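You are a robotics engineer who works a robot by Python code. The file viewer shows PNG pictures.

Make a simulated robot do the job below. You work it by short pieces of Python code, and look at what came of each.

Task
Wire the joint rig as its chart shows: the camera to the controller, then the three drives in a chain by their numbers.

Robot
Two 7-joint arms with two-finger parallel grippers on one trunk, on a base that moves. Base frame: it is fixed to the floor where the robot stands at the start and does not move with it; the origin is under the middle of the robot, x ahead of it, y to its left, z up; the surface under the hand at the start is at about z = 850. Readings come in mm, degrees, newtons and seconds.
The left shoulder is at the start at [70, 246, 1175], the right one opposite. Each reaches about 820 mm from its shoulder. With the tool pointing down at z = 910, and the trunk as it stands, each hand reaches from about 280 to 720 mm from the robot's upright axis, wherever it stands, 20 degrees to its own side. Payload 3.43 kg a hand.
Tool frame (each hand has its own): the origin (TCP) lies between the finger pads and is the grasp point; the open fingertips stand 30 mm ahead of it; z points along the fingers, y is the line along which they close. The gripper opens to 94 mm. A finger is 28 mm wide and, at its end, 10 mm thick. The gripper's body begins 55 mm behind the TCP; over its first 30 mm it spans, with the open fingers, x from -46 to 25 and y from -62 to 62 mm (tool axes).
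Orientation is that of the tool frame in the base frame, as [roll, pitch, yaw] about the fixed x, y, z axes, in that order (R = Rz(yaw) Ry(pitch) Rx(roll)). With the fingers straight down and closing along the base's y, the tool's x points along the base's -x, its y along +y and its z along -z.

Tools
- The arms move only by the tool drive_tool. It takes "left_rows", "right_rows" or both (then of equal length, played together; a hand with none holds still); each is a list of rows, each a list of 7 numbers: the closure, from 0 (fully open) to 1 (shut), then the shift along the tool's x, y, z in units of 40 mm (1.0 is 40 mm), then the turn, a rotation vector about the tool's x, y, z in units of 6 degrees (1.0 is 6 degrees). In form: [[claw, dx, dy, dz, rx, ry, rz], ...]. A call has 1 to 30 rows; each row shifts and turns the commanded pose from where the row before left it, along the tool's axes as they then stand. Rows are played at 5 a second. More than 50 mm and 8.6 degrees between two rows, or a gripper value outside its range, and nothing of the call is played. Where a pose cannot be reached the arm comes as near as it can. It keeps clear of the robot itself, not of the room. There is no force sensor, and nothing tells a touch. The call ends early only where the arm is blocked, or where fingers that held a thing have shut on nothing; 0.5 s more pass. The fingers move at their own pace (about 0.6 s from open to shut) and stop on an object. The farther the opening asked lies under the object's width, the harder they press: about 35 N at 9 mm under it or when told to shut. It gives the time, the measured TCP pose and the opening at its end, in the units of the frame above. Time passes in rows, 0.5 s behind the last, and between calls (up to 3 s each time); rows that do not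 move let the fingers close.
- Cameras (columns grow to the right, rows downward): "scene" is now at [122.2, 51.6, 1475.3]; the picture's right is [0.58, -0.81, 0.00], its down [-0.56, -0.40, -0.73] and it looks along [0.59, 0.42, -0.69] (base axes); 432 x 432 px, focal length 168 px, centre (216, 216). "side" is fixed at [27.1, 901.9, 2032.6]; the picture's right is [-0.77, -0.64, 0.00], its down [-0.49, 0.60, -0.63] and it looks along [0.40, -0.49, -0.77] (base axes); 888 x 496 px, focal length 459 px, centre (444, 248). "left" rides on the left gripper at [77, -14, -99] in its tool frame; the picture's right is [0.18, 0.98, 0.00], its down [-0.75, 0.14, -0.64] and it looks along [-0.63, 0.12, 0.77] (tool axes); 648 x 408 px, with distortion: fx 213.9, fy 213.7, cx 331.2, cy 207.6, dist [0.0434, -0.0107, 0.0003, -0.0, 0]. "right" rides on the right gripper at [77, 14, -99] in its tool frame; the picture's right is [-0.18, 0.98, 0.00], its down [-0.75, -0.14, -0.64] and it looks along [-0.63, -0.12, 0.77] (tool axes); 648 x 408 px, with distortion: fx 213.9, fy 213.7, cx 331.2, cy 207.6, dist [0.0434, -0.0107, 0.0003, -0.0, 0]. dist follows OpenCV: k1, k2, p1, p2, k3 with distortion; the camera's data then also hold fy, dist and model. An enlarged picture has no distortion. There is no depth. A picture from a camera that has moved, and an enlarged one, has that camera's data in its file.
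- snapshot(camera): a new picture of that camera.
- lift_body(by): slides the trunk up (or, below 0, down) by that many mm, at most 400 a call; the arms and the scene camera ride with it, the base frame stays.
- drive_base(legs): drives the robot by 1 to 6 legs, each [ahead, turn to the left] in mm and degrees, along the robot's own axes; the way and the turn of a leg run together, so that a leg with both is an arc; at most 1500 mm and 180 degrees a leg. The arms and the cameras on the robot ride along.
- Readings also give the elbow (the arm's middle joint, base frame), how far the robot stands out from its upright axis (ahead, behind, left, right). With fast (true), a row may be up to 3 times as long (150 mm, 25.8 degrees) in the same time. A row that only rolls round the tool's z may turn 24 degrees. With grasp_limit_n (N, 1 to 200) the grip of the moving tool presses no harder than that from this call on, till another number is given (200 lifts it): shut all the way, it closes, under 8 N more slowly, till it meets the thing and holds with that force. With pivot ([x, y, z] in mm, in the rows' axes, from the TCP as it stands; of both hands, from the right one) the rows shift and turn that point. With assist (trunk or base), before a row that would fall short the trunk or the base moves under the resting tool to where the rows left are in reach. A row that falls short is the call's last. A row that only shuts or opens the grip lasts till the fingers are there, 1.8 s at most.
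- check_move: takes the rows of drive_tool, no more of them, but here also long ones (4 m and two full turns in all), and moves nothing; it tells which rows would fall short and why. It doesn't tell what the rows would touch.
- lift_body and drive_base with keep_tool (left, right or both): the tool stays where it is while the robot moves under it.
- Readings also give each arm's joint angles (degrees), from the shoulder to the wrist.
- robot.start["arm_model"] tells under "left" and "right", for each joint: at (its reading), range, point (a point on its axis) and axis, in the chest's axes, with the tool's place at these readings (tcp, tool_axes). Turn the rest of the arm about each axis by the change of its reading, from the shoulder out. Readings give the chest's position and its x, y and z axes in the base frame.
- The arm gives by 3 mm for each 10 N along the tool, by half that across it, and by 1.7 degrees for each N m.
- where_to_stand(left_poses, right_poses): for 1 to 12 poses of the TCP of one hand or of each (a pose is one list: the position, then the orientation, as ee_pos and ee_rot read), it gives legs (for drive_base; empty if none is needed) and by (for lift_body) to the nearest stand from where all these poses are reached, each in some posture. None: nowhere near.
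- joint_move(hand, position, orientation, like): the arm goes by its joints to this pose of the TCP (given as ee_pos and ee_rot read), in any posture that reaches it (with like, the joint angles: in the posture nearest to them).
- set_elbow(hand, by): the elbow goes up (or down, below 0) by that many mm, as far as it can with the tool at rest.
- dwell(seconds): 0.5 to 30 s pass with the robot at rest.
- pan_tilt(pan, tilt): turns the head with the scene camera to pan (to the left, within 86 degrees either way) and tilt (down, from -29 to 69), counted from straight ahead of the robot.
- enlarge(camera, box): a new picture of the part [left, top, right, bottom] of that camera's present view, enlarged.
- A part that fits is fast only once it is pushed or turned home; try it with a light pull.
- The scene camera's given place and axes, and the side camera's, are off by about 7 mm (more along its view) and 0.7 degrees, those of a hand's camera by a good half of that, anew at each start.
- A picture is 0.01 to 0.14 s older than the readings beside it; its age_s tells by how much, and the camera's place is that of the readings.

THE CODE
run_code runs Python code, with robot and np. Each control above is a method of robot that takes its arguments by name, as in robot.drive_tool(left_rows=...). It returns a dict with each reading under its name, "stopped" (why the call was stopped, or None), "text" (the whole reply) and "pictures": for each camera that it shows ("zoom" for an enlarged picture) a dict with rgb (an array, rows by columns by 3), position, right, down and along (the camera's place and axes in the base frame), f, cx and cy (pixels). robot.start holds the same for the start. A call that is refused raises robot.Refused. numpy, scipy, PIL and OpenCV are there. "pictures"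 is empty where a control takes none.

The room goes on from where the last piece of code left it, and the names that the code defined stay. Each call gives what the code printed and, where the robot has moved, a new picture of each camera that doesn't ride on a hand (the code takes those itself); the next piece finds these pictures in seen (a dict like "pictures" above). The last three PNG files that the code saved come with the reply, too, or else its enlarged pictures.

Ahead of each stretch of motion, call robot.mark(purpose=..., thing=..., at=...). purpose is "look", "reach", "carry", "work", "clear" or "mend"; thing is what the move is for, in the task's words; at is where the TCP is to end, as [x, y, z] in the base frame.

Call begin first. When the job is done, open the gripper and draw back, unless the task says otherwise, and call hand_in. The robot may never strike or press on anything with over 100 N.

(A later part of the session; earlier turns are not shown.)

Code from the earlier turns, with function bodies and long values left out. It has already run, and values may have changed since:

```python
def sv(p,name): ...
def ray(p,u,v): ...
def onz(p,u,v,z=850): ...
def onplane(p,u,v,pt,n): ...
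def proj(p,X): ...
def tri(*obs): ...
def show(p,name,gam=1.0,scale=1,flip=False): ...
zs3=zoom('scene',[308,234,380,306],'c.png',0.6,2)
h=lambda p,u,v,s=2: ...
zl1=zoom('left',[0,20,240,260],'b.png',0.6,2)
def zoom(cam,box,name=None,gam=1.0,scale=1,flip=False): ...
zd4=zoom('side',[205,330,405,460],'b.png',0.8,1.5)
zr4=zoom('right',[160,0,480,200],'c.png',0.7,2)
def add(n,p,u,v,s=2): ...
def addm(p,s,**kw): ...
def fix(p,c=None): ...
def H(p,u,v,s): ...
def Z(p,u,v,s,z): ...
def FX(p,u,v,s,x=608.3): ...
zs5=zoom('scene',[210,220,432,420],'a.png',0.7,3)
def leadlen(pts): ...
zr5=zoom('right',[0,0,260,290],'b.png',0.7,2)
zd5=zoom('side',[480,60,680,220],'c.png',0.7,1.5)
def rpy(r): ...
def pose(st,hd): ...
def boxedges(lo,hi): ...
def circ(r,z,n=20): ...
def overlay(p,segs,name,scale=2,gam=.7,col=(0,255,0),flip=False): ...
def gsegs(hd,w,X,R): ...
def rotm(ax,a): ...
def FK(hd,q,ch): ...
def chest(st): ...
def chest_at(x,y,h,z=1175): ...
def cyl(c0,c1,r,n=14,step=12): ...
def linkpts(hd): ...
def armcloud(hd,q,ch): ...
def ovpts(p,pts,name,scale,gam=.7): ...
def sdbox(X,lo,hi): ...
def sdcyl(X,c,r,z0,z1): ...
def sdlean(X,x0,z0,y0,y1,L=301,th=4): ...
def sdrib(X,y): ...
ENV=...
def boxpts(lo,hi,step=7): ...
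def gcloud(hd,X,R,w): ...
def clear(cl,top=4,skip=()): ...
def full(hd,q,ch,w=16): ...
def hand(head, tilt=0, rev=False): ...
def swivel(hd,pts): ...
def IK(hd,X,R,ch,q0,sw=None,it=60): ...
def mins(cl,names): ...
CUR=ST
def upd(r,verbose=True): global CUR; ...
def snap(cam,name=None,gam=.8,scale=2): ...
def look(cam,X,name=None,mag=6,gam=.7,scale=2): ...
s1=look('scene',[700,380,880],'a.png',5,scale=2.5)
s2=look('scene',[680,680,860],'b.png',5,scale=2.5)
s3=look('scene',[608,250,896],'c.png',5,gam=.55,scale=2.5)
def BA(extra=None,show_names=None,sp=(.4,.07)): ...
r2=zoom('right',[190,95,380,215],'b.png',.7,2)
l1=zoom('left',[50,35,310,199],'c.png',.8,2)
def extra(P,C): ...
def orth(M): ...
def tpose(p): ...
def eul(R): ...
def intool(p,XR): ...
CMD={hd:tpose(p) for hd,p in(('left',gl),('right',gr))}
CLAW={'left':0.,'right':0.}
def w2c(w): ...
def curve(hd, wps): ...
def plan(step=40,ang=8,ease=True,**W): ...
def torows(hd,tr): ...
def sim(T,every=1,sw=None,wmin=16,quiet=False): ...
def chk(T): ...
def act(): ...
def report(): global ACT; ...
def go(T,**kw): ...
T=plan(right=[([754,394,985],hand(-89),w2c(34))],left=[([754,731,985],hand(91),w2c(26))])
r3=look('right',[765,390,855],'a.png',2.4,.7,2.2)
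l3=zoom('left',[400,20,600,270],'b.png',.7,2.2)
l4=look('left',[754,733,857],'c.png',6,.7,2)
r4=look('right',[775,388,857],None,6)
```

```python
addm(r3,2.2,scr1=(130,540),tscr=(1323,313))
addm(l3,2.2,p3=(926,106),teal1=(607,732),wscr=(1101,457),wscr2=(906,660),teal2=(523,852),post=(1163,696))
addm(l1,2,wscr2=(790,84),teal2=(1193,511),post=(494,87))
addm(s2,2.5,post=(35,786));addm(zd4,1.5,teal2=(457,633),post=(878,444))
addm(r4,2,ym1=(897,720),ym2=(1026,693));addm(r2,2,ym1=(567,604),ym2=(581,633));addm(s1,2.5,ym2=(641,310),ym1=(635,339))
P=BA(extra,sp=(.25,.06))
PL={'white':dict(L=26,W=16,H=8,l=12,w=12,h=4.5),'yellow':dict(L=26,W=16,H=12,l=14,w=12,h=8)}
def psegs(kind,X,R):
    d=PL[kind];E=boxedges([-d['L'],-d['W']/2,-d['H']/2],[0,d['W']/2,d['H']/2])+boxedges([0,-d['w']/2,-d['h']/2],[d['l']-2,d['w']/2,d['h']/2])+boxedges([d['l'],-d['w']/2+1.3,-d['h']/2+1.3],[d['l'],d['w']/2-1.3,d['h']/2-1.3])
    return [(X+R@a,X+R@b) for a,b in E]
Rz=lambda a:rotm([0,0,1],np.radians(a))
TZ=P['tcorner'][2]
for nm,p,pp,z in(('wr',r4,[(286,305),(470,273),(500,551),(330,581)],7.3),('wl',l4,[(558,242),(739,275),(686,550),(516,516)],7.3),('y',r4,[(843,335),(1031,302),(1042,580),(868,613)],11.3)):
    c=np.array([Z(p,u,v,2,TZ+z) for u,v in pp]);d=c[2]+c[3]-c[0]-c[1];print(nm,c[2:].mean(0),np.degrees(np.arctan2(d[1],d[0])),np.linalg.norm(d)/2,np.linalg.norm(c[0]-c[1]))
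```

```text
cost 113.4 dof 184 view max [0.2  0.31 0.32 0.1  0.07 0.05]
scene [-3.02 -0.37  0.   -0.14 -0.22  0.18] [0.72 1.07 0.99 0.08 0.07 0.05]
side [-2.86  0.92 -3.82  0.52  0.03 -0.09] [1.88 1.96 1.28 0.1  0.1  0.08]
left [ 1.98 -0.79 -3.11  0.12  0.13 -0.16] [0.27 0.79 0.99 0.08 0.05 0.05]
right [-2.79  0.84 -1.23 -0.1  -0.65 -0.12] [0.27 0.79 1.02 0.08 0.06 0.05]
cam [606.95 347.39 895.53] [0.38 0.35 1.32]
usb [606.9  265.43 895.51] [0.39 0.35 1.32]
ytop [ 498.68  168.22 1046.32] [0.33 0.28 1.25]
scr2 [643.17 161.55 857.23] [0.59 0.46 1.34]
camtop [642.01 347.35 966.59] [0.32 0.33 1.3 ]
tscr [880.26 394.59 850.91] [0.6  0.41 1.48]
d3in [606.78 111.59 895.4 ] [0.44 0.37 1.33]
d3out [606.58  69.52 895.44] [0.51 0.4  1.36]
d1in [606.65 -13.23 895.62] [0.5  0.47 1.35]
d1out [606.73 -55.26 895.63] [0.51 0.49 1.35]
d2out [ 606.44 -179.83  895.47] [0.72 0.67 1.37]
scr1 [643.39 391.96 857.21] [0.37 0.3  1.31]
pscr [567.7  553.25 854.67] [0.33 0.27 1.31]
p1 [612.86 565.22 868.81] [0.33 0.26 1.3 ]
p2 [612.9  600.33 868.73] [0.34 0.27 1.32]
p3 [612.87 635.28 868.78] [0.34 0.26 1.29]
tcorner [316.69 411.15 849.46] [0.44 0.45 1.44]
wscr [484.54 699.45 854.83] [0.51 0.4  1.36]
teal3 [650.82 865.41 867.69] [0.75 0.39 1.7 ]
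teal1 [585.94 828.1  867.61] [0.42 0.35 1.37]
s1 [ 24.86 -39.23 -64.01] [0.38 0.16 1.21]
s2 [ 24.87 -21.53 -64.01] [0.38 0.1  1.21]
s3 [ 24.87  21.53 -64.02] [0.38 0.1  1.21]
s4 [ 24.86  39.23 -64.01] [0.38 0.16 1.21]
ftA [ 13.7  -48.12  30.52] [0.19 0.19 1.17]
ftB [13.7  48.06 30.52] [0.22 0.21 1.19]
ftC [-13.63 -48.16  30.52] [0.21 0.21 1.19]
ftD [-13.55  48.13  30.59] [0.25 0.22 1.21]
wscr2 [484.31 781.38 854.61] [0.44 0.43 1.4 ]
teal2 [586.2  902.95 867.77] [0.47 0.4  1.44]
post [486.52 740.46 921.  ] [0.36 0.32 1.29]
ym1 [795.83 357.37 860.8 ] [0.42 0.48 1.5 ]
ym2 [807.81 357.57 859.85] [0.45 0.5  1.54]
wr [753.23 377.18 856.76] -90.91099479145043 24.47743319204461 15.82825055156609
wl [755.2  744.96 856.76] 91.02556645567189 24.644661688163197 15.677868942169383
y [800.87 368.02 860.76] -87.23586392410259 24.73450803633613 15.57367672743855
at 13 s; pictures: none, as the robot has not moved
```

```python
TZ=850.1
print('yellow cable',Z(l4,320,300,2,852),Z(l4,310,520,2,852))
TL=tri(H(zs5,1030,332,3),H(zd5,470,459,1.5),H(zr5,355,678,2));print('poster',TL,Z(zs5,668,822,3,852),Z(zr5,492,76,2,852),Z(zr5,552,436,2,852),Z(zr5,668,430,2,852))
print('block',Z(zl1,535,600,2,920),Z(zr4,958,536,2,920),Z(zl1,604,530,2,850),Z(s3,611,973,2.5,850),Z(s3,837,946,2.5,920))
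print('bus',FX(s3,744,662,2.5,606.85),'d2in',FX(zs3,372,529,2,606.55),FX(zs3,534,610,2,606.55))
OFF=np.array([-1.5,-3,0.]);ENV0=dict(ENV)
for n in ENV0:
    if n not in('table','wall','wheel'): ENV[n]=lambda X,f=ENV0[n]:f(X-OFF)
ch=chest(CUR)
for hd,Xs in(('right',[([753,394,882],-91),([572,265.4,922],0),([590,265.4,922],0)]),('left',[([755,728,882],91),([560,450,960],20),([572,347.4,922],0)])):
    for sw in((30,45,60) if hd=='right' else (-18,0,20,40)):
        q=CUR[hd+'_joint angles']
        for X,hh in Xs:
            q,e=IK(hd,np.array(X,float),hand(hh),ch,q,sw);print(hd,sw,X,np.round(q),round(e,1),clear(full(hd,q,ch),2,skip=[('fing','table')]))
```

```text
yellow cable [783.12 731.12 852.  ] [781.76 751.21 852.  ]
poster (array([ 523.32, -153.11, 1113.98]), [0.77, 1.47, 1.73]) [ 373.08 -151.58  852.  ] [ 370.72 -153.48  852.  ] [ 553.66 -236.38  852.  ] [ 564.54 -153.99  852.  ]
block [549.64 205.82 920.  ] [550.62 137.03 920.  ] [549.56 205.31 850.  ] [549.67 206.12 850.  ] [549.19 206.42 920.  ]
bus [606.85 206.44 895.88] d2in [ 606.55 -138.51  895.67] [ 606.55 -180.6   895.27]
right 30 [753, 394, 882] [109.  -1.  32.  64. 126.  64. -72.] 0.0 [(27.1, 'body', 'camera'), (30.4, 4, 'chart')]
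right 30 [572, 265.4, 922] [ 142.   24.   18.  123.  114.   43. -143.] 0.0 [(20.5, 'fing', 'ctrl'), (24.7, 'body', 'ctrl')]
right 30 [590, 265.4, 922] [ 140.   23.   19.  119.  116.   44. -146.] 0.0 [(2.5, 'fing', 'ctrl'), (20.0, 'body', 'ctrl')]
right 45 [753, 394, 882] [104.   6.  44.  64. 107.  70. -68.] 0.0 [(27.1, 'body', 'camera'), (30.5, 4, 'chart')]
right 45 [572, 265.4, 922] [ 136.   37.   27.  123.   95.   56. -138.] 0.0 [(20.5, 'fing', 'ctrl'), (24.7, 'body', 'ctrl')]
right 45 [590, 265.4, 922] [ 134.   36.   28.  119.   97.   57. -141.] 0.0 [(2.5, 'fing', 'ctrl'), (20.0, 'body', 'ctrl')]
right 60 [753, 394, 882] [ 97.  11.  58.  64.  89.  78. -67.] 0.0 [(26.2, 4, 'chart'), (27.1, 'body', 'camera')]
right 60 [572, 265.4, 922] [ 126.   48.   40.  123.   80.   70. -139.] 0.0 [(20.5, 'fing', 'ctrl'), (24.7, 'body', 'ctrl')]
right 60 [590, 265.4, 922] [ 124.   47.   41.  119.   81.   71. -142.] 0.0 [(2.5, 'fing', 'ctrl'), (20.0, 'body', 'ctrl')]
left -18 [755, 728, 882] [118. -10. -14.  76.  39. -54.  91.] 0.0 [(87.0, 'body', 'table'), (96.6, 'body', 'wall')]
left -18 [560, 450, 960] [160. -23.  28. 106.  40. -49.  53.] 82.6 [(59.4, 'fing', 'camera'), (119.0, 'body', 'camera')]
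left -18 [572, 347.4, 922] [148. -23.  26.  87.  38. -52.  45.] 173.9 [(32.4, 'fing', 'camera'), (71.7, 'fing', 'shelf')]
left 0 [755, 728, 882] [120.   1.  -1.  76.  13. -51. 104.] 0.0 [(87.0, 'body', 'table'), (96.6, 'body', 'wall')]
left 0 [560, 450, 960] [151. -22.  33. 105.  12. -45.  72.] 0.0 [(61.1, 'fing', 'camera'), (75.0, 'body', 'camera')]
left 0 [572, 347.4, 922] [139. -23.  33.  84.  13. -52.  62.] 98.6 [(-10.0, 'fing', 'camera'), (49.8, 'fing', 'ctrl')]
left 20 [755, 728, 882] [118.  14.  15.  76. -13. -54. 121.] 0.0 [(87.0, 'body', 'table'), (96.6, 'body', 'wall')]
left 20 [560, 450, 960] [140.  -8.  42. 105. -17. -50.  95.] 0.0 [(61.1, 'fing', 'camera'), (75.0, 'body', 'camera')]
left 20 [572, 347.4, 922] [128. -23.  43.  82. -12. -56.  80.] 14.4 [(11.5, 'fing', 'camera'), (25.4, 'body', 'camera')]
left 40 [755, 728, 882] [113.  26.  32.  76. -34. -63. 135.] 0.0 [(87.0, 'body', 'table'), (96.6, 'body', 'wall')]
left 40 [560, 450, 960] [128.   3.  52. 105. -37. -62. 114.] 0.0 [(61.1, 'fing', 'camera'), (75.0, 'body', 'camera')]
left 40 [572, 347.4, 922] [117. -15.  53.  82. -33. -65.  95.] 0.0 [(20.5, 'fing', 'camera'), (21.4, 'body', 'camera')]
at 13 s; pictures: none, as the robot has not moved
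```

```python
def grasp_pose(front,head,back,ztip):
    X=np.array([front[0],front[1],0.])-Rz(head)[:,0]*back;X[2]=TZ+30.7+ztip;return X
GR=grasp_pose([753.2,377.5],-90.9,16.5,1);GL=grasp_pose([755.2,744.7],91,16.5,1)
robot.mark(purpose='reach',thing='white lead',at=list(map(float,GR)))
r=upd(robot.set_elbow(hand='right',by=130));report()
def bias(hd): return ACT[hd][0]-CMD[hd][0]
T=plan(step=30,right=[(GR+[0,0,40]-bias('right'),hand(-90.9),w2c(28)),(GR+[0,0,5]-bias('right'),None,None)],left=[(GL+[0,0,40]-bias('left'),hand(91),None),(GL+[0,0,5]-bias('left'),None,None)])
sim(T,2)
```

```text
stopped: None t 14.6 base [161.4, 484.8, -1.4] chest [160.3, 482.2, 1174.4]
  left [753.4, 729.6, 985.2] [-179.9, -0.1, -89.1] w 25.9 q [131.6, -11.2, -14.7, 80.3, 40.2, -64.6, 94.6] sw -18
  right [755.0, 393.5, 984.4] [179.9, -0.1, 91.2] w 33.0 q [117.3, 6.4, 42.7, 67.5, 113.5, 78.4, -75.5] sw 40
  act left [752.13 731.06 983.9 ] err [-1.87  0.06 -1.1 ] rot err [-0.1  -0.21 -0.  ] [(100.0, 'body', 'wall'), (104.0, 'fing', 'table')]
  act right [753.28 393.14 985.06] err [-0.72 -0.86  0.06] rot err [ 0.17 -0.06  0.09] [(50.8, 4, 'chart'), (51.2, 'fing', 'camera')]
 0 | l [755 730 971] e0 j7 94 sw -18 [(90.7, 'fing', 'table'), (96.6, 'body', 'wall')] | r [754 394 970] e0 j7 -74 sw 40 [(46.4, 4, 'chart'), (48.4, 'fing', 'camera')] | arms 126
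 2 | l [757 728 923] e0 j7 93 sw -18 [(43.0, 'fing', 'table'), (94.2, 'body', 'wall')] | r [754 395 922] e0 j7 -70 sw 40 [(35.6, 4, 'chart'), (39.7, 'body', 'camera')] | arms 124
 4 | l [757 728 888] e0 j7 91 sw -18 [(7.9, 'fing', 'table'), (92.9, 'body', 'table')] | r [754 395 887] e0 j7 -69 sw 41 [(6.7, 'fing', 'table'), (28.3, 'body', 'camera')] | arms 124
at 15 s; pictures: scene, side
```

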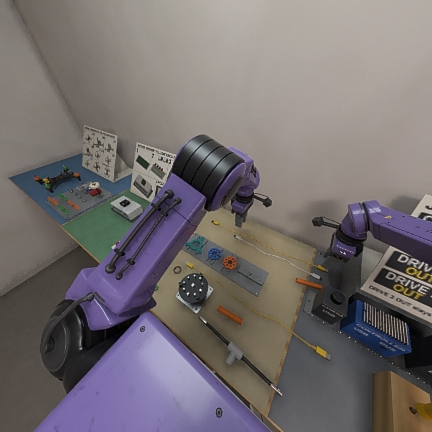

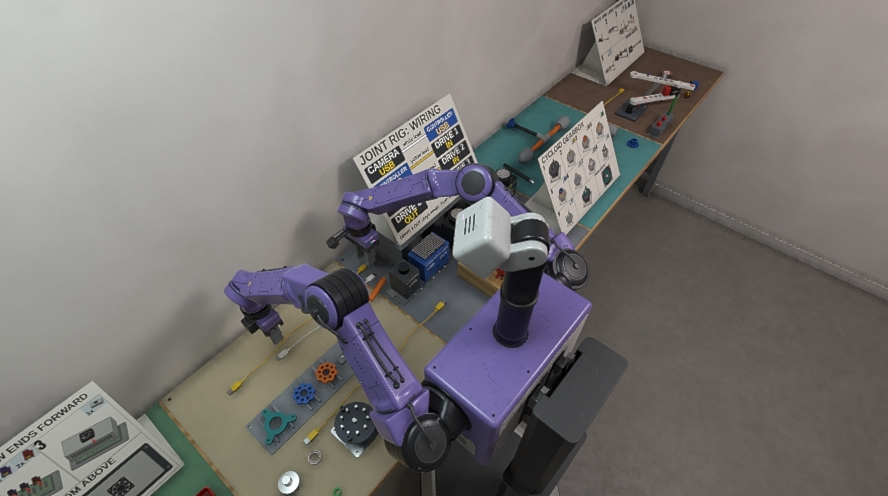

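```python
r=go(T)
print(ACT['right'][0]-GR,ACT['left'][0]-GL)
r5=look('right',[753,388,857],None,6);l5=look('left',[755,734,857],None,6)
overlay(r5,psegs('white',np.array([753.2,377.5,854.1]),Rz(-90.9)),'a.png');overlay(l5,psegs('white',np.array([755.2,744.7,854.1]),Rz(91)),'b.png')
c=look('scene',[755,728,860],'c.png',6)
```

```text
stopped: None t 16.2 base [161.4, 484.8, -1.4] chest [161.1, 481.5, 1174.4]
  left [757.8, 727.2, 887.8] [-179.9, -0.1, -89.1] w 25.9 q [118.9, -10.4, -14.3, 75.7, 39.0, -54.6, 91.3] sw -18
  right [756.2, 394.5, 885.6] [-180.0, 0.0, 89.2] w 27.3 q [106.4, 3.9, 39.9, 63.7, 113.4, 68.5, -69.5] sw 40
  act left [757.   728.04 887.72] err [-0.36 -0.1  -0.18] rot err [-0.04 -0.1   0.09] [(8.6, 'fing', 'table'), (93.6, 'body', 'table')]
  act right [753.38 393.62 886.51] err [-0.8  -1.24 -0.23] rot err [-0.01 -0.04 -0.06] [(6.2, 'fing', 'table'), (29.7, 'body', 'camera')]
[-0.08 -0.38  4.71] [ 1.51 -0.16  5.92]
at 16 s; pictures: scene, side, a.png, b.png, c.png
```

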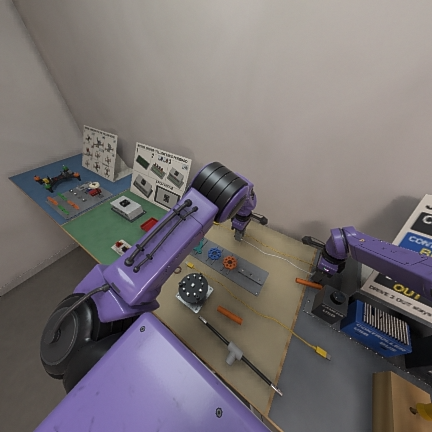

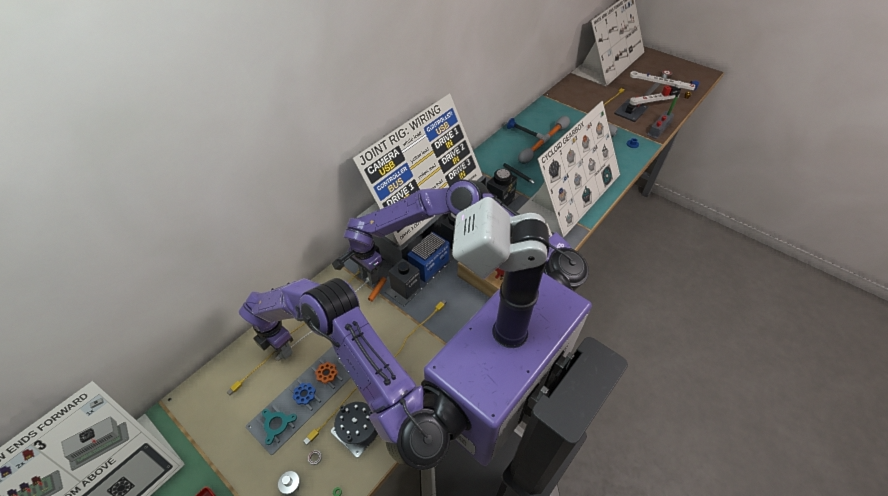

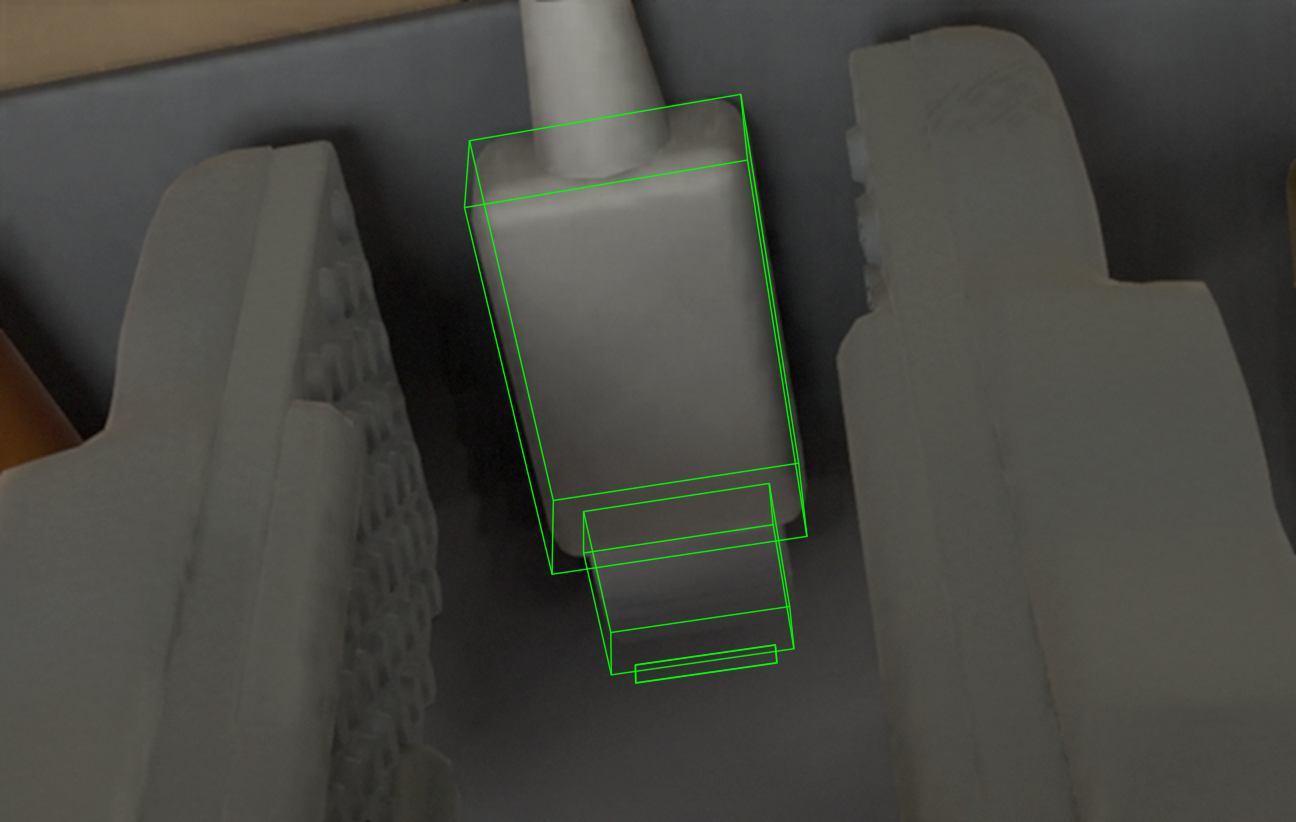

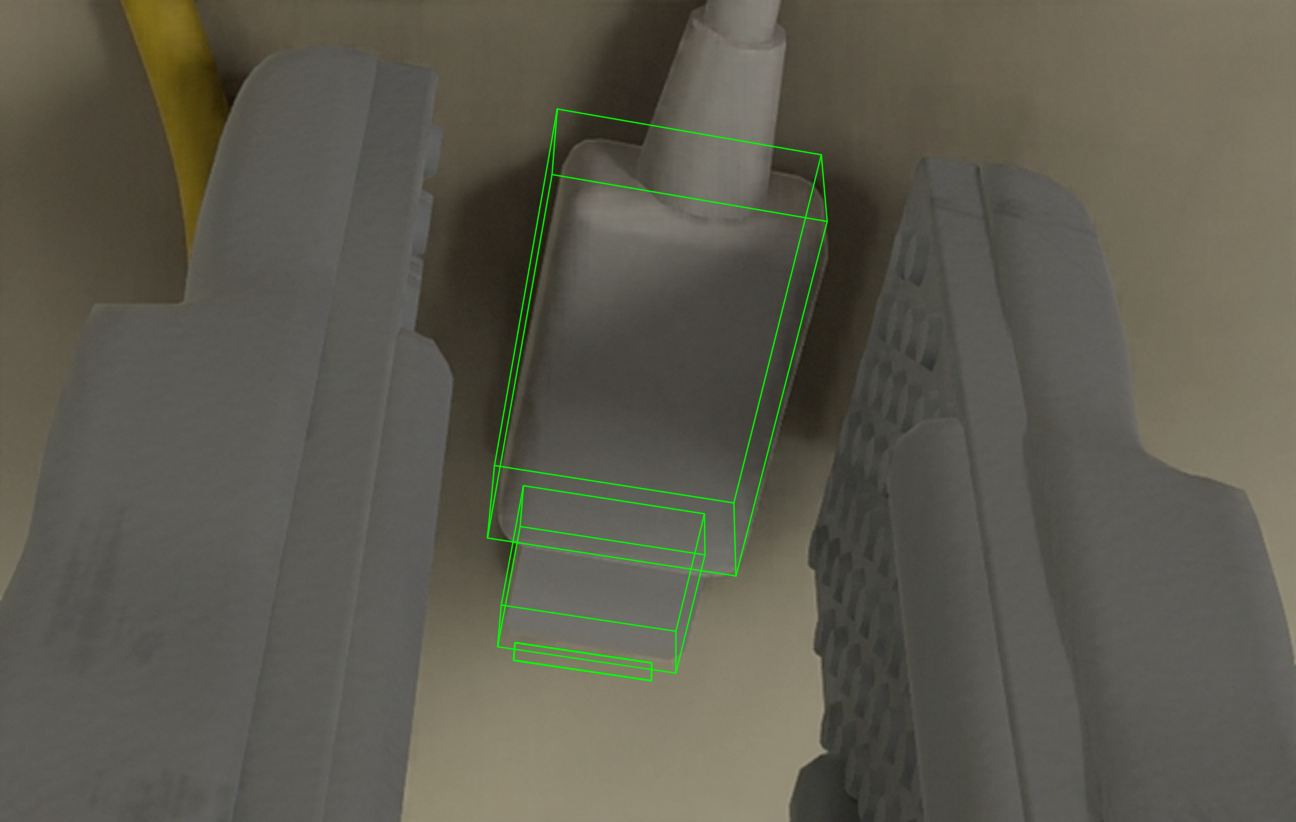

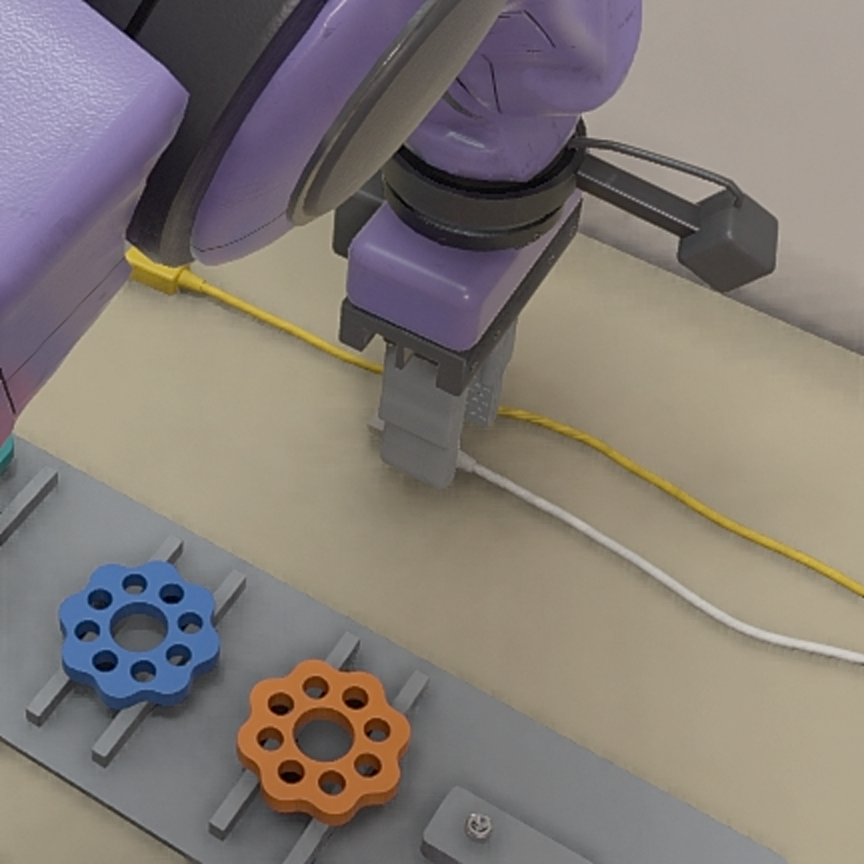

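```python
def step_to(hd,X,R=None,c=None): return (np.array(X,float)-bias(hd),CMD[hd][1] if R is None else R,CLAW[hd] if c is None else c)
T={'right':[step_to('right',GR),step_to('right',GR),step_to('right',GR,c=1.)],'left':[step_to('left',GL+[0,.5,0]),step_to('left',GL+[0,.5,0]),step_to('left',GL+[0,.5,0],c=1.)]}
r=go(T)
print(ACT['right'][0]-GR,ACT['left'][0]-GL)
r6=look('right',[753,388,857],None,6);l6=look('left',[755,734,857],None,6)
PL['white']['L']=24.5
overlay(r6,psegs('white',np.array([753.2,378.2,854.1]),Rz(-90.9)),'a.png',gam=.5);overlay(l6,psegs('white',np.array([755.2,744.7,854.1]),Rz(91)),'b.png',gam=.5)
```

```text
stopped: None t 17.4 base [161.4, 484.8, -1.4] chest [161.0, 481.5, 1174.4]
  left [753.5, 727.8, 882.6] [-179.9, -0.1, -89.1] w 14.6 q [118.5, -10.3, -14.3, 76.2, 38.9, -53.6, 90.8] sw -18
  right [755.4, 393.8, 882.0] [-180.0, 0.0, 89.2] w 14.8 q [105.5, 3.6, 39.9, 62.7, 113.3, 68.5, -69.9] sw 40
  act left [755.48 729.25 882.56] err [-0.37  0.45  0.58] rot err [-0.16 -0.11  0.06] [(2.9, 'fing', 'table'), (87.9, 'body', 'table')]
  act right [755.83 394.03 882.42] err [ 1.57 -1.2   0.39] rot err [0.   0.11 0.03] [(1.4, 'fing', 'table'), (29.2, 4, 'chart')]
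[2.37 0.03 0.62] [-0.01  1.05  0.76]
at 17 s; pictures: scene, side, a.png, b.png
```

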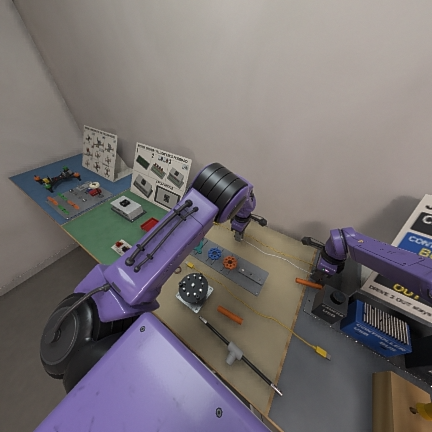

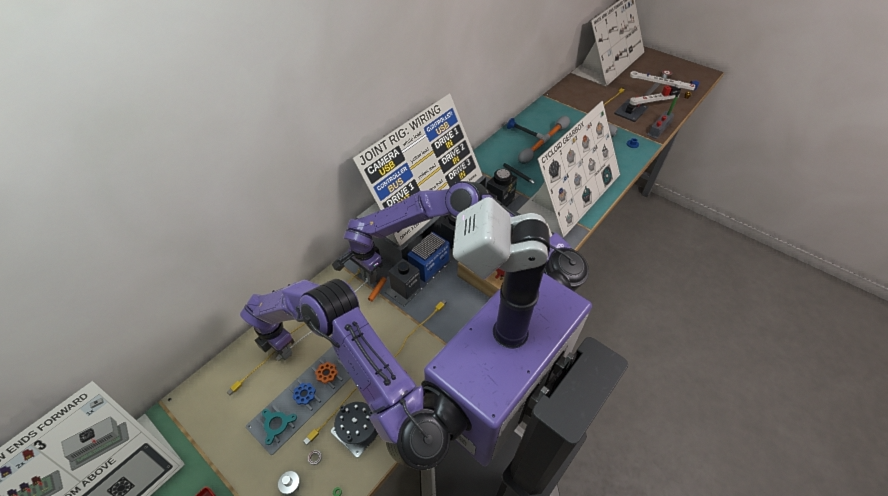

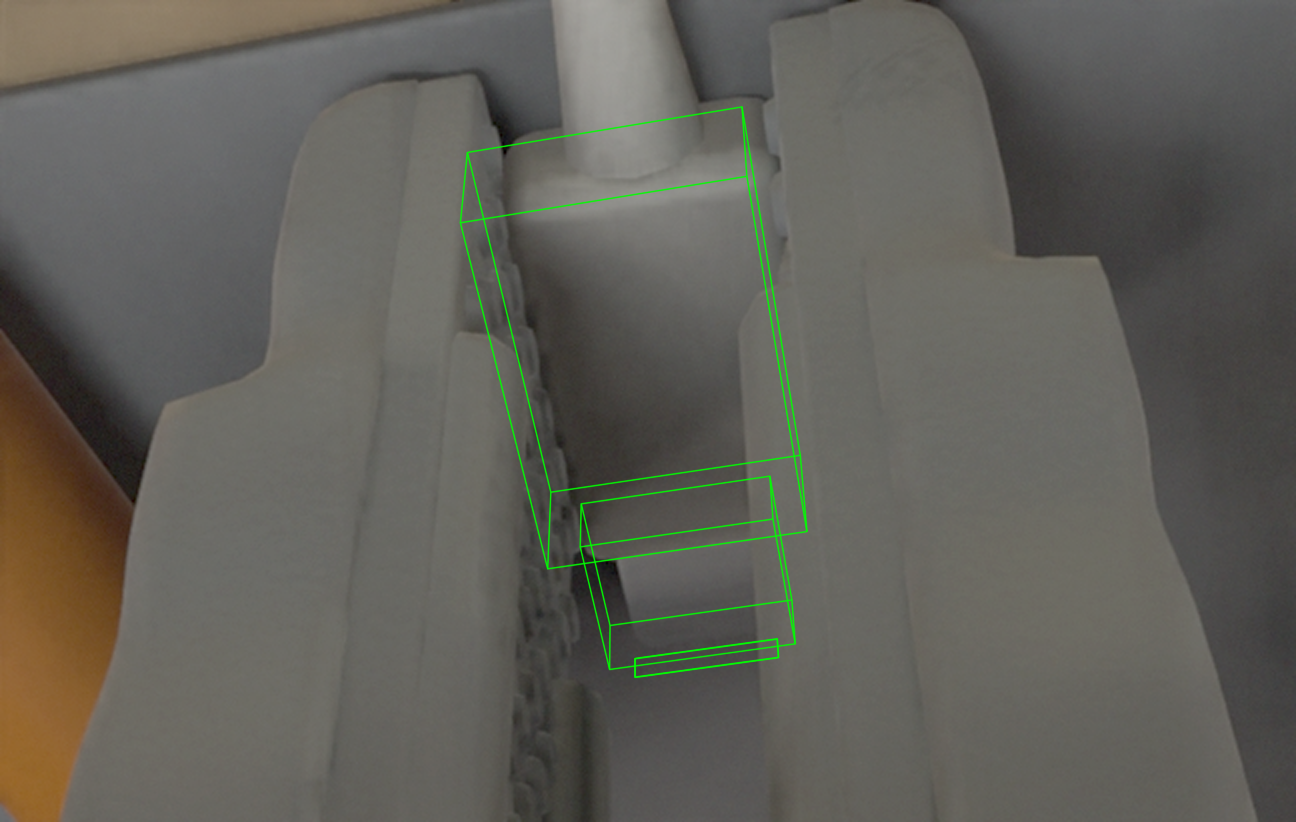

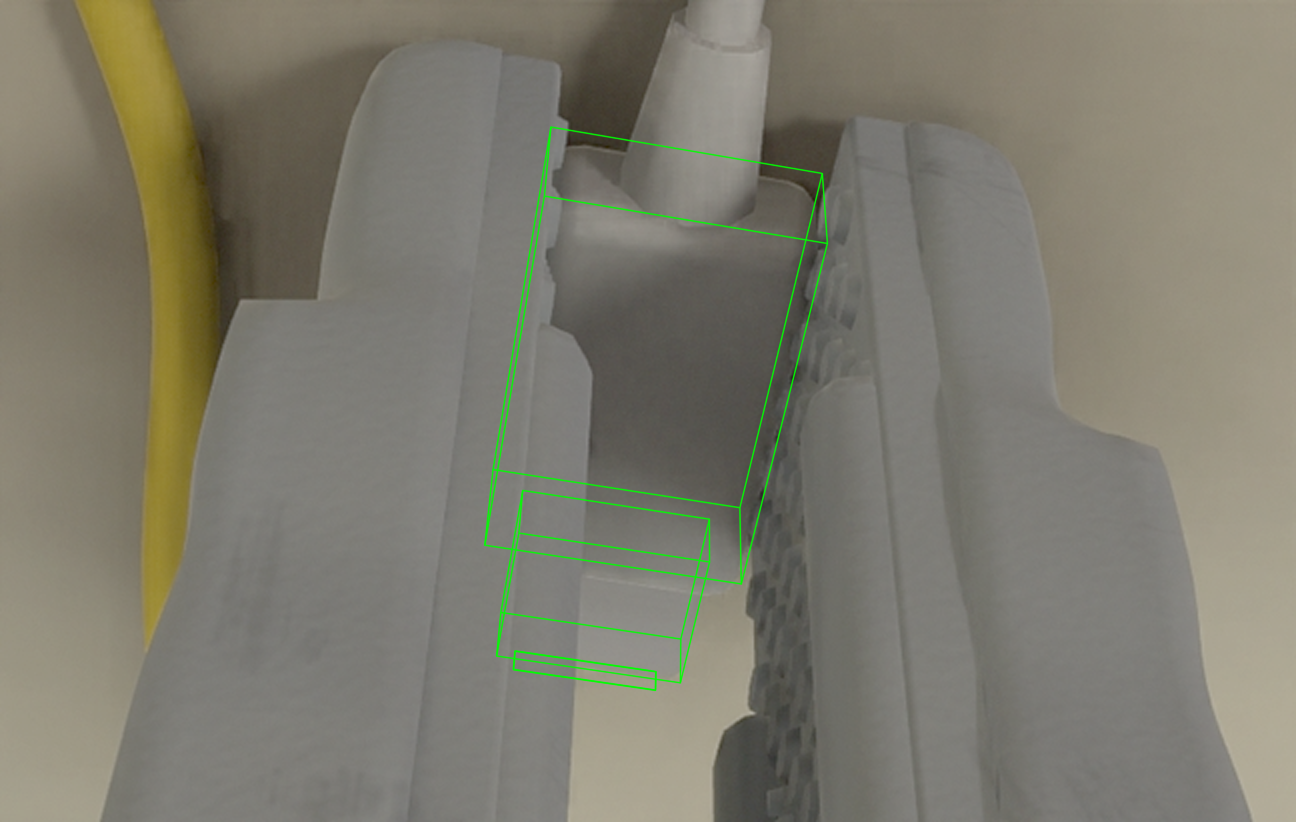

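```python
HOLD={'right':np.array([-15.8,0,28.3]),'left':np.array([-16.3,0,28.4])}
SOCK={n:P[n].copy() for n in('cam','usb','d3in','d1in','d1out','d2out')};SOCK['bus']=np.array([606.85,206.4,895.5]);SOCK['d2in']=np.array([606.55,-138,895.5])
T=plan(right=[([750,402,945],hand(-86),None),([700,405,1040],hand(-55),None),([570,345,1040],hand(-15),None),([555,272,975],hand(0),None),([570,265.4,923.8],hand(0),None)],
       left=[([750,718,945],hand(86),None),([700,680,1040],hand(55),None),([570,575,1040],hand(15),None),([550,465,990],hand(0),None),([555,435,955],hand(0),None)])
sim(T,2);chk(T)
```

```text
0 | l [755 727 904] e0 j7 91 sw -18 [(24.3, 'fing', 'table'), (97.2, 'body', 'wall')] | r [753 399 904] e0 j7 -70 sw 40 [(24.3, 'fing', 'table'), (29.8, 'body', 'camera')] | arms 118
 2 | l [742 711 977] e0 j7 86 sw -16 [(96.6, 'fing', 'table'), (106.2, 'body', 'wall')] | r [743 403 977] e0 j7 -81 sw 40 [(50.4, 'fing', 'camera'), (60.4, 'body', 'chart')] | arms 99
 4 | l [ 719  694 1027] e0 j7 75 sw -14 [(127.0, 'body', 'wall'), (138.7, 5, 'wall')] | r [ 719  405 1027] e0 j7 -94 sw 41 [(57.0, 'fing', 'camera'), (74.9, 'body', 'chart')] | arms 81
 6 | l [ 688  671 1040] e0 j7 64 sw -12 [(159.4, 'body', 'wall'), (160.0, 'fing', 'table')] | r [ 688  403 1040] e0 j7 -105 sw 42 [(56.5, 'fing', 'camera'), (85.6, 'fing', 'shelf')] | arms 74
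 8 | l [ 637  638 1040] e0 j7 53 sw -10 [(160.0, 'fing', 'table'), (166.8, 'fing', 'wheel')] | r [ 636  386 1040] e0 j7 -112 sw 45 [(42.0, 'fing', 'camera'), (90.4, 'fing', 'shelf')] | arms 86
10 | l [ 583  595 1040] e0 j7 45 sw -9 [(152.6, 'fing', 'wheel'), (160.0, 'fing', 'table')] | r [ 582  358 1040] e0 j7 -121 sw 47 [(51.4, 'fing', 'camera'), (75.7, 'fing', 'ctrl')] | arms 109
12 | l [ 559  528 1028] e0 j7 43 sw -9 [(146.2, 'fing', 'camera'), (147.6, 'fing', 'table')] | r [ 561  313 1024] e0 j7 -135 sw 50 [(53.8, 'fing', 'camera'), (54.0, 'fing', 'ctrl')] | arms 110
14 | l [550 464 989] e0 j7 44 sw -7 [(81.1, 'fing', 'camera'), (107.5, 'body', 'camera')] | r [555 272 974] e0 j7 -141 sw 52 [(37.5, 'fing', 'ctrl'), (45.7, 'fing', 'camera')] | arms 92
16 | l [555 435 955] e0 j7 55 sw 1 [(50.6, 'fing', 'camera'), (67.1, 'body', 'camera')] | r [570 265 924] e0 j7 -138 sw 51 [(22.5, 'fing', 'ctrl'), (27.3, 'body', 'ctrl')] | arms 74
every row is in reach
at 17 s; pictures: scene, side
```

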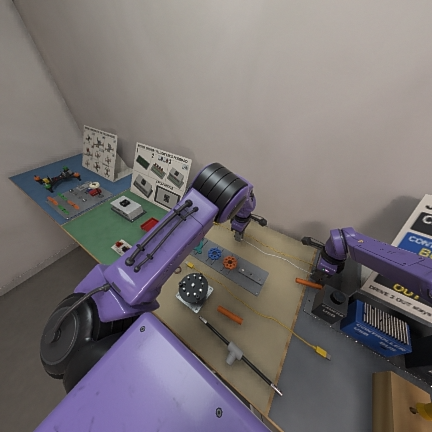

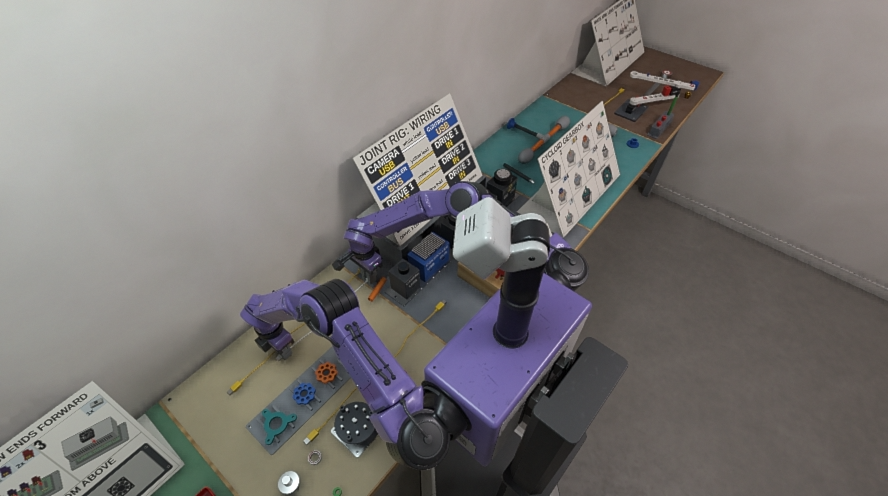

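```python
T=plan(step=35,right=[([750,402,945],hand(-86),None),([700,405,1040],hand(-55),None),([570,345,1040],hand(-15),None),([553,272,975],hand(0),None),([563,265.4,925],hand(0),None)],
       left=[([750,718,945],hand(86),None),([700,680,1040],hand(55),None),([570,575,1040],hand(15),None),([550,465,990],hand(0),None),([555,435,955],hand(0),None)])
robot.mark(purpose='carry',thing='white lead',at=[563,265.4,925])
r=go(T)
a=snap('left','a.png');r7=look('right',[595,265,895],'b.png',4,.6);l7=look('left',[595,275,895],'c.png',4,.6)
```

```text
stopped: None t 21.6 base [161.4, 484.8, -1.4] chest [160.1, 481.5, 1175.1]
  left [551.2, 435.3, 953.0] [179.9, 0.2, -179.9] w 14.6 q [142.2, -13.9, 40.9, 104.4, -11.2, -47.2, 72.5] sw 15
  right [563.6, 261.6, 922.5] [-179.9, 0.0, -179.8] w 14.8 q [133.7, 42.1, 29.9, 124.2, 88.5, 60.8, -137.8] sw 51
  act left [550.94 435.34 953.05] err [-4.06  0.34 -1.95] rot err [ 0.15 -0.16  0.13] [(54.0, 'fing', 'camera'), (67.7, 'body', 'camera')]
  act right [563.61 261.47 923.04] err [ 0.61 -3.93 -1.96] rot err [0.02 0.11 0.03] [(28.1, 'fing', 'ctrl'), (29.6, 'body', 'ctrl')]
at 22 s; pictures: scene, side, a.png, b.png, c.png
```

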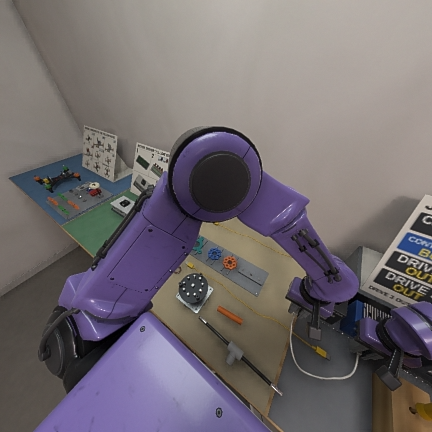

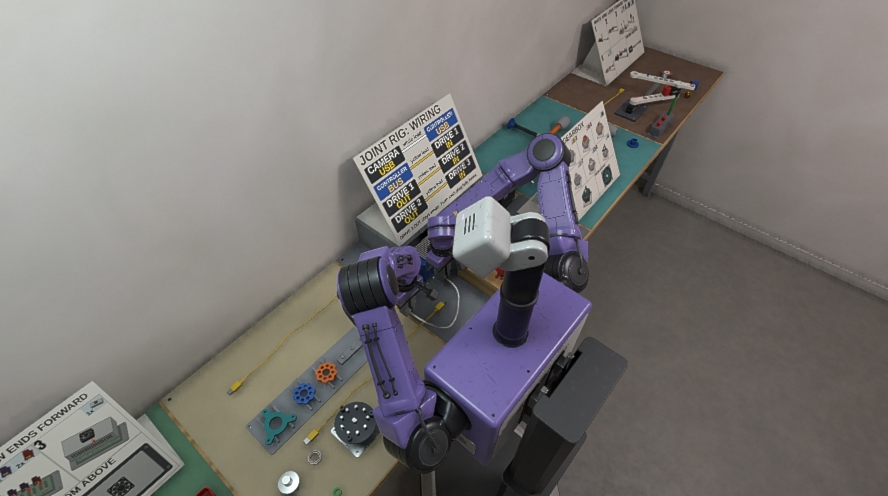

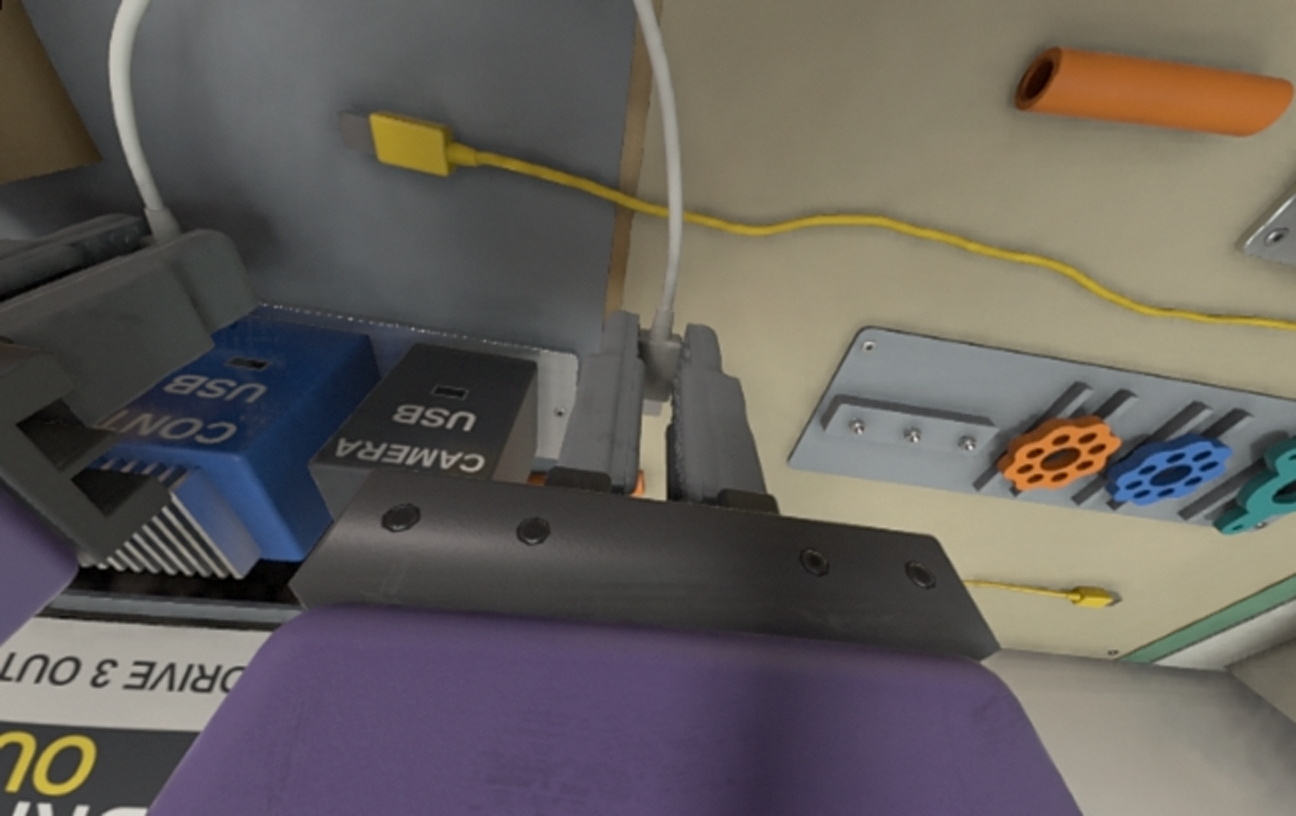

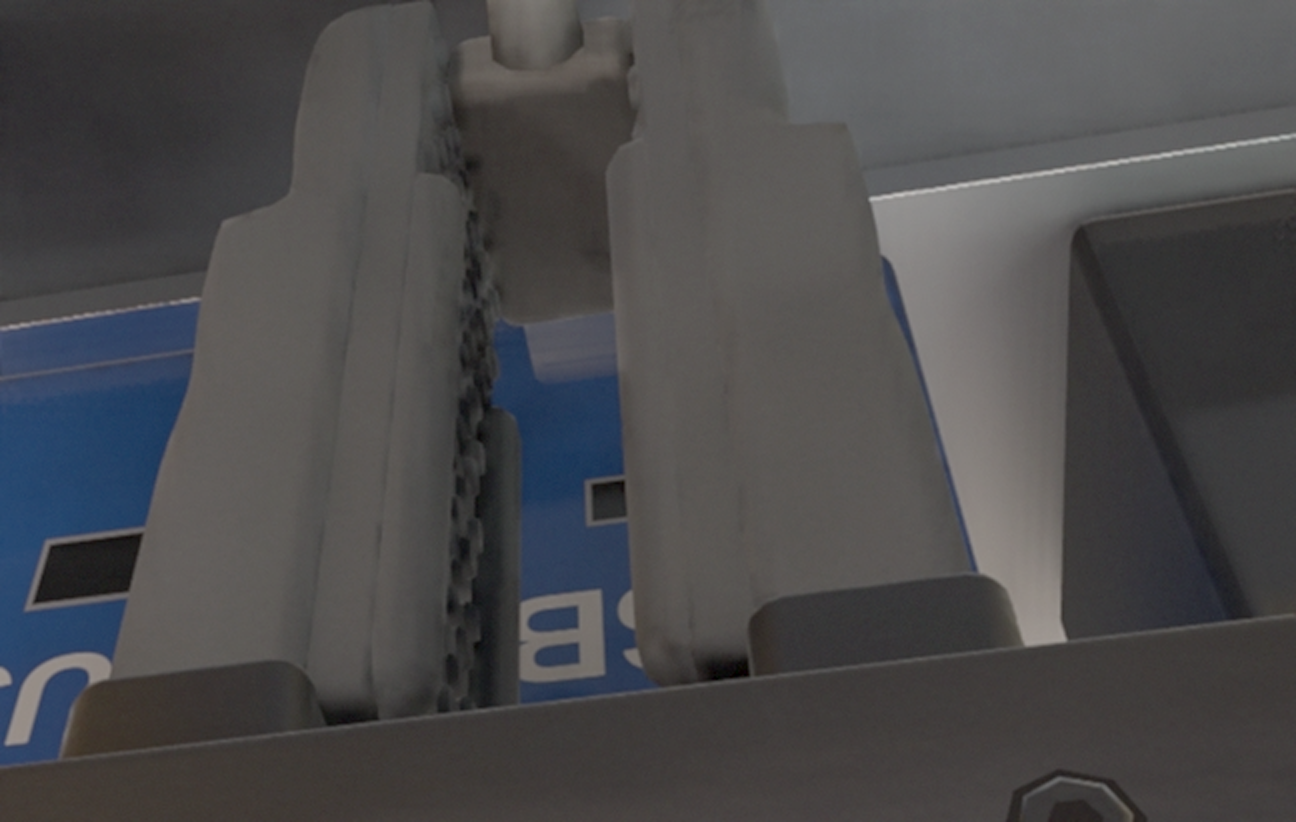

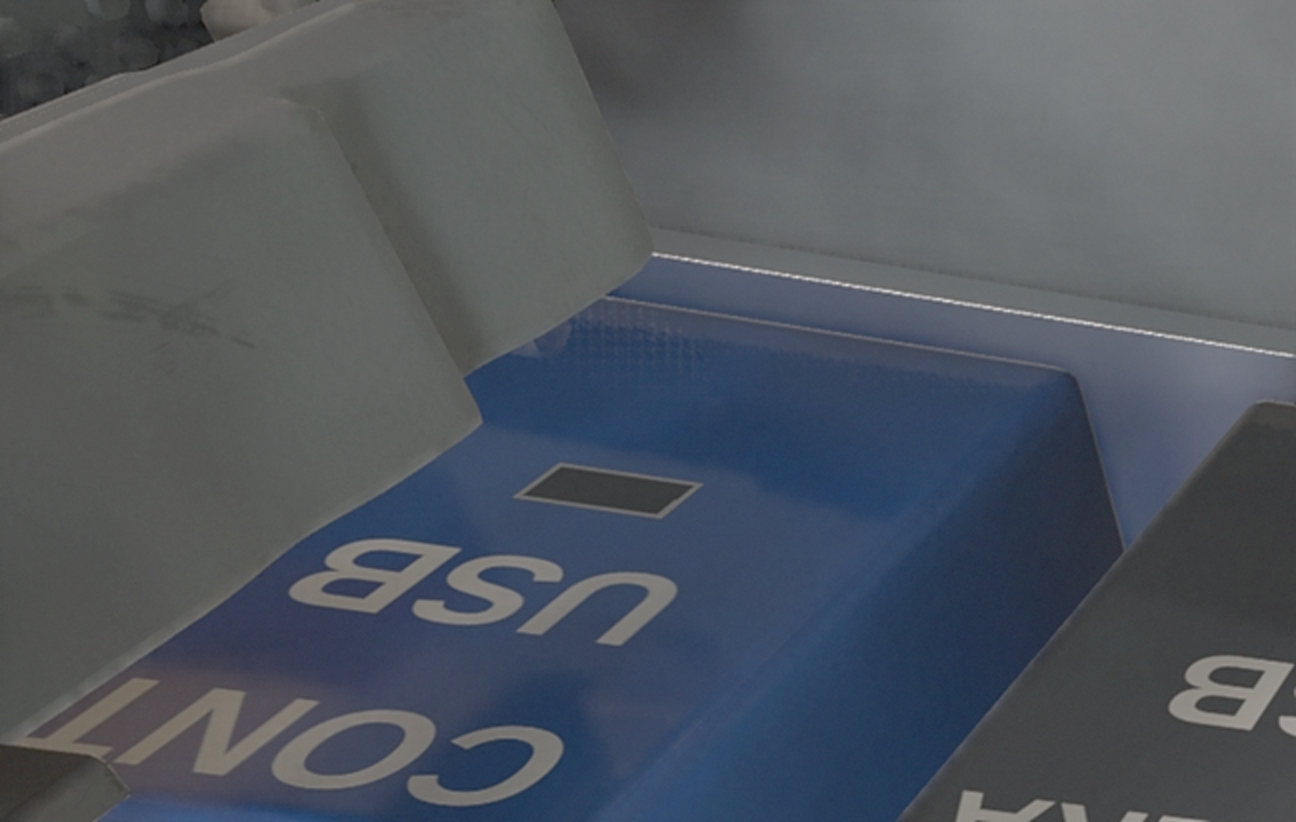

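```python
report()
def ssegs(n):
    hh=3.7 if n in('cam','usb') else 5.4
    return [(a+SOCK[n],b+SOCK[n]) for a,b in boxedges([0,-7.2,-hh],[0,7.2,hh])]
KIND='white';HR={'left':hand(0).T,'right':hand(0).T}
def plug(hd):
    X,R=ACT[hd];return X+R@HOLD[hd],R@HR[hd]
def allsegs(): return sum([ssegs(n) for n in SOCK],[])+sum([psegs(KIND,*plug(hd)) for hd in HOLD],[])
l8=look('left',[606,350,895],None,4,.6)
overlay(r7,allsegs(),'a.png',gam=.5);overlay(l7,allsegs(),'b.png',gam=.5);overlay(l8,allsegs(),'c.png',gam=.5)
print(FX(r7,585,481,2,606.9),FX(r7,587,527,2,606.9),FX(l7,559,464,2,606.9),FX(l7,513,498,2,606.9),tri(H(r7,586,504,2),H(l7,536,481,2)),FX(l7,609,491,2,606.9))
print(FX(r7,45,540,2,606.9),FX(r7,25,611,2,606.9))
```

```text
act left [550.94 435.34 953.05] err [-4.06  0.34 -1.95] rot err [ 0.15 -0.16  0.13] [(54.0, 'fing', 'camera'), (67.7, 'body', 'camera')]
  act right [563.61 261.47 923.04] err [ 0.61 -3.93 -1.96] rot err [0.02 0.11 0.03] [(28.1, 'fing', 'ctrl'), (29.6, 'body', 'ctrl')]
[606.9  256.9  890.58] [606.9  256.93 897.52] [606.9  259.82 890.8 ] [606.9  259.85 897.47] (array([609.71, 256.54, 890.99]), [0.07, 0.07]) [606.9  266.97 894.11]
[606.9  196.72 888.52] [606.9  196.93 899.23]
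at 22 s; pictures: a.png, b.png, c.png
```

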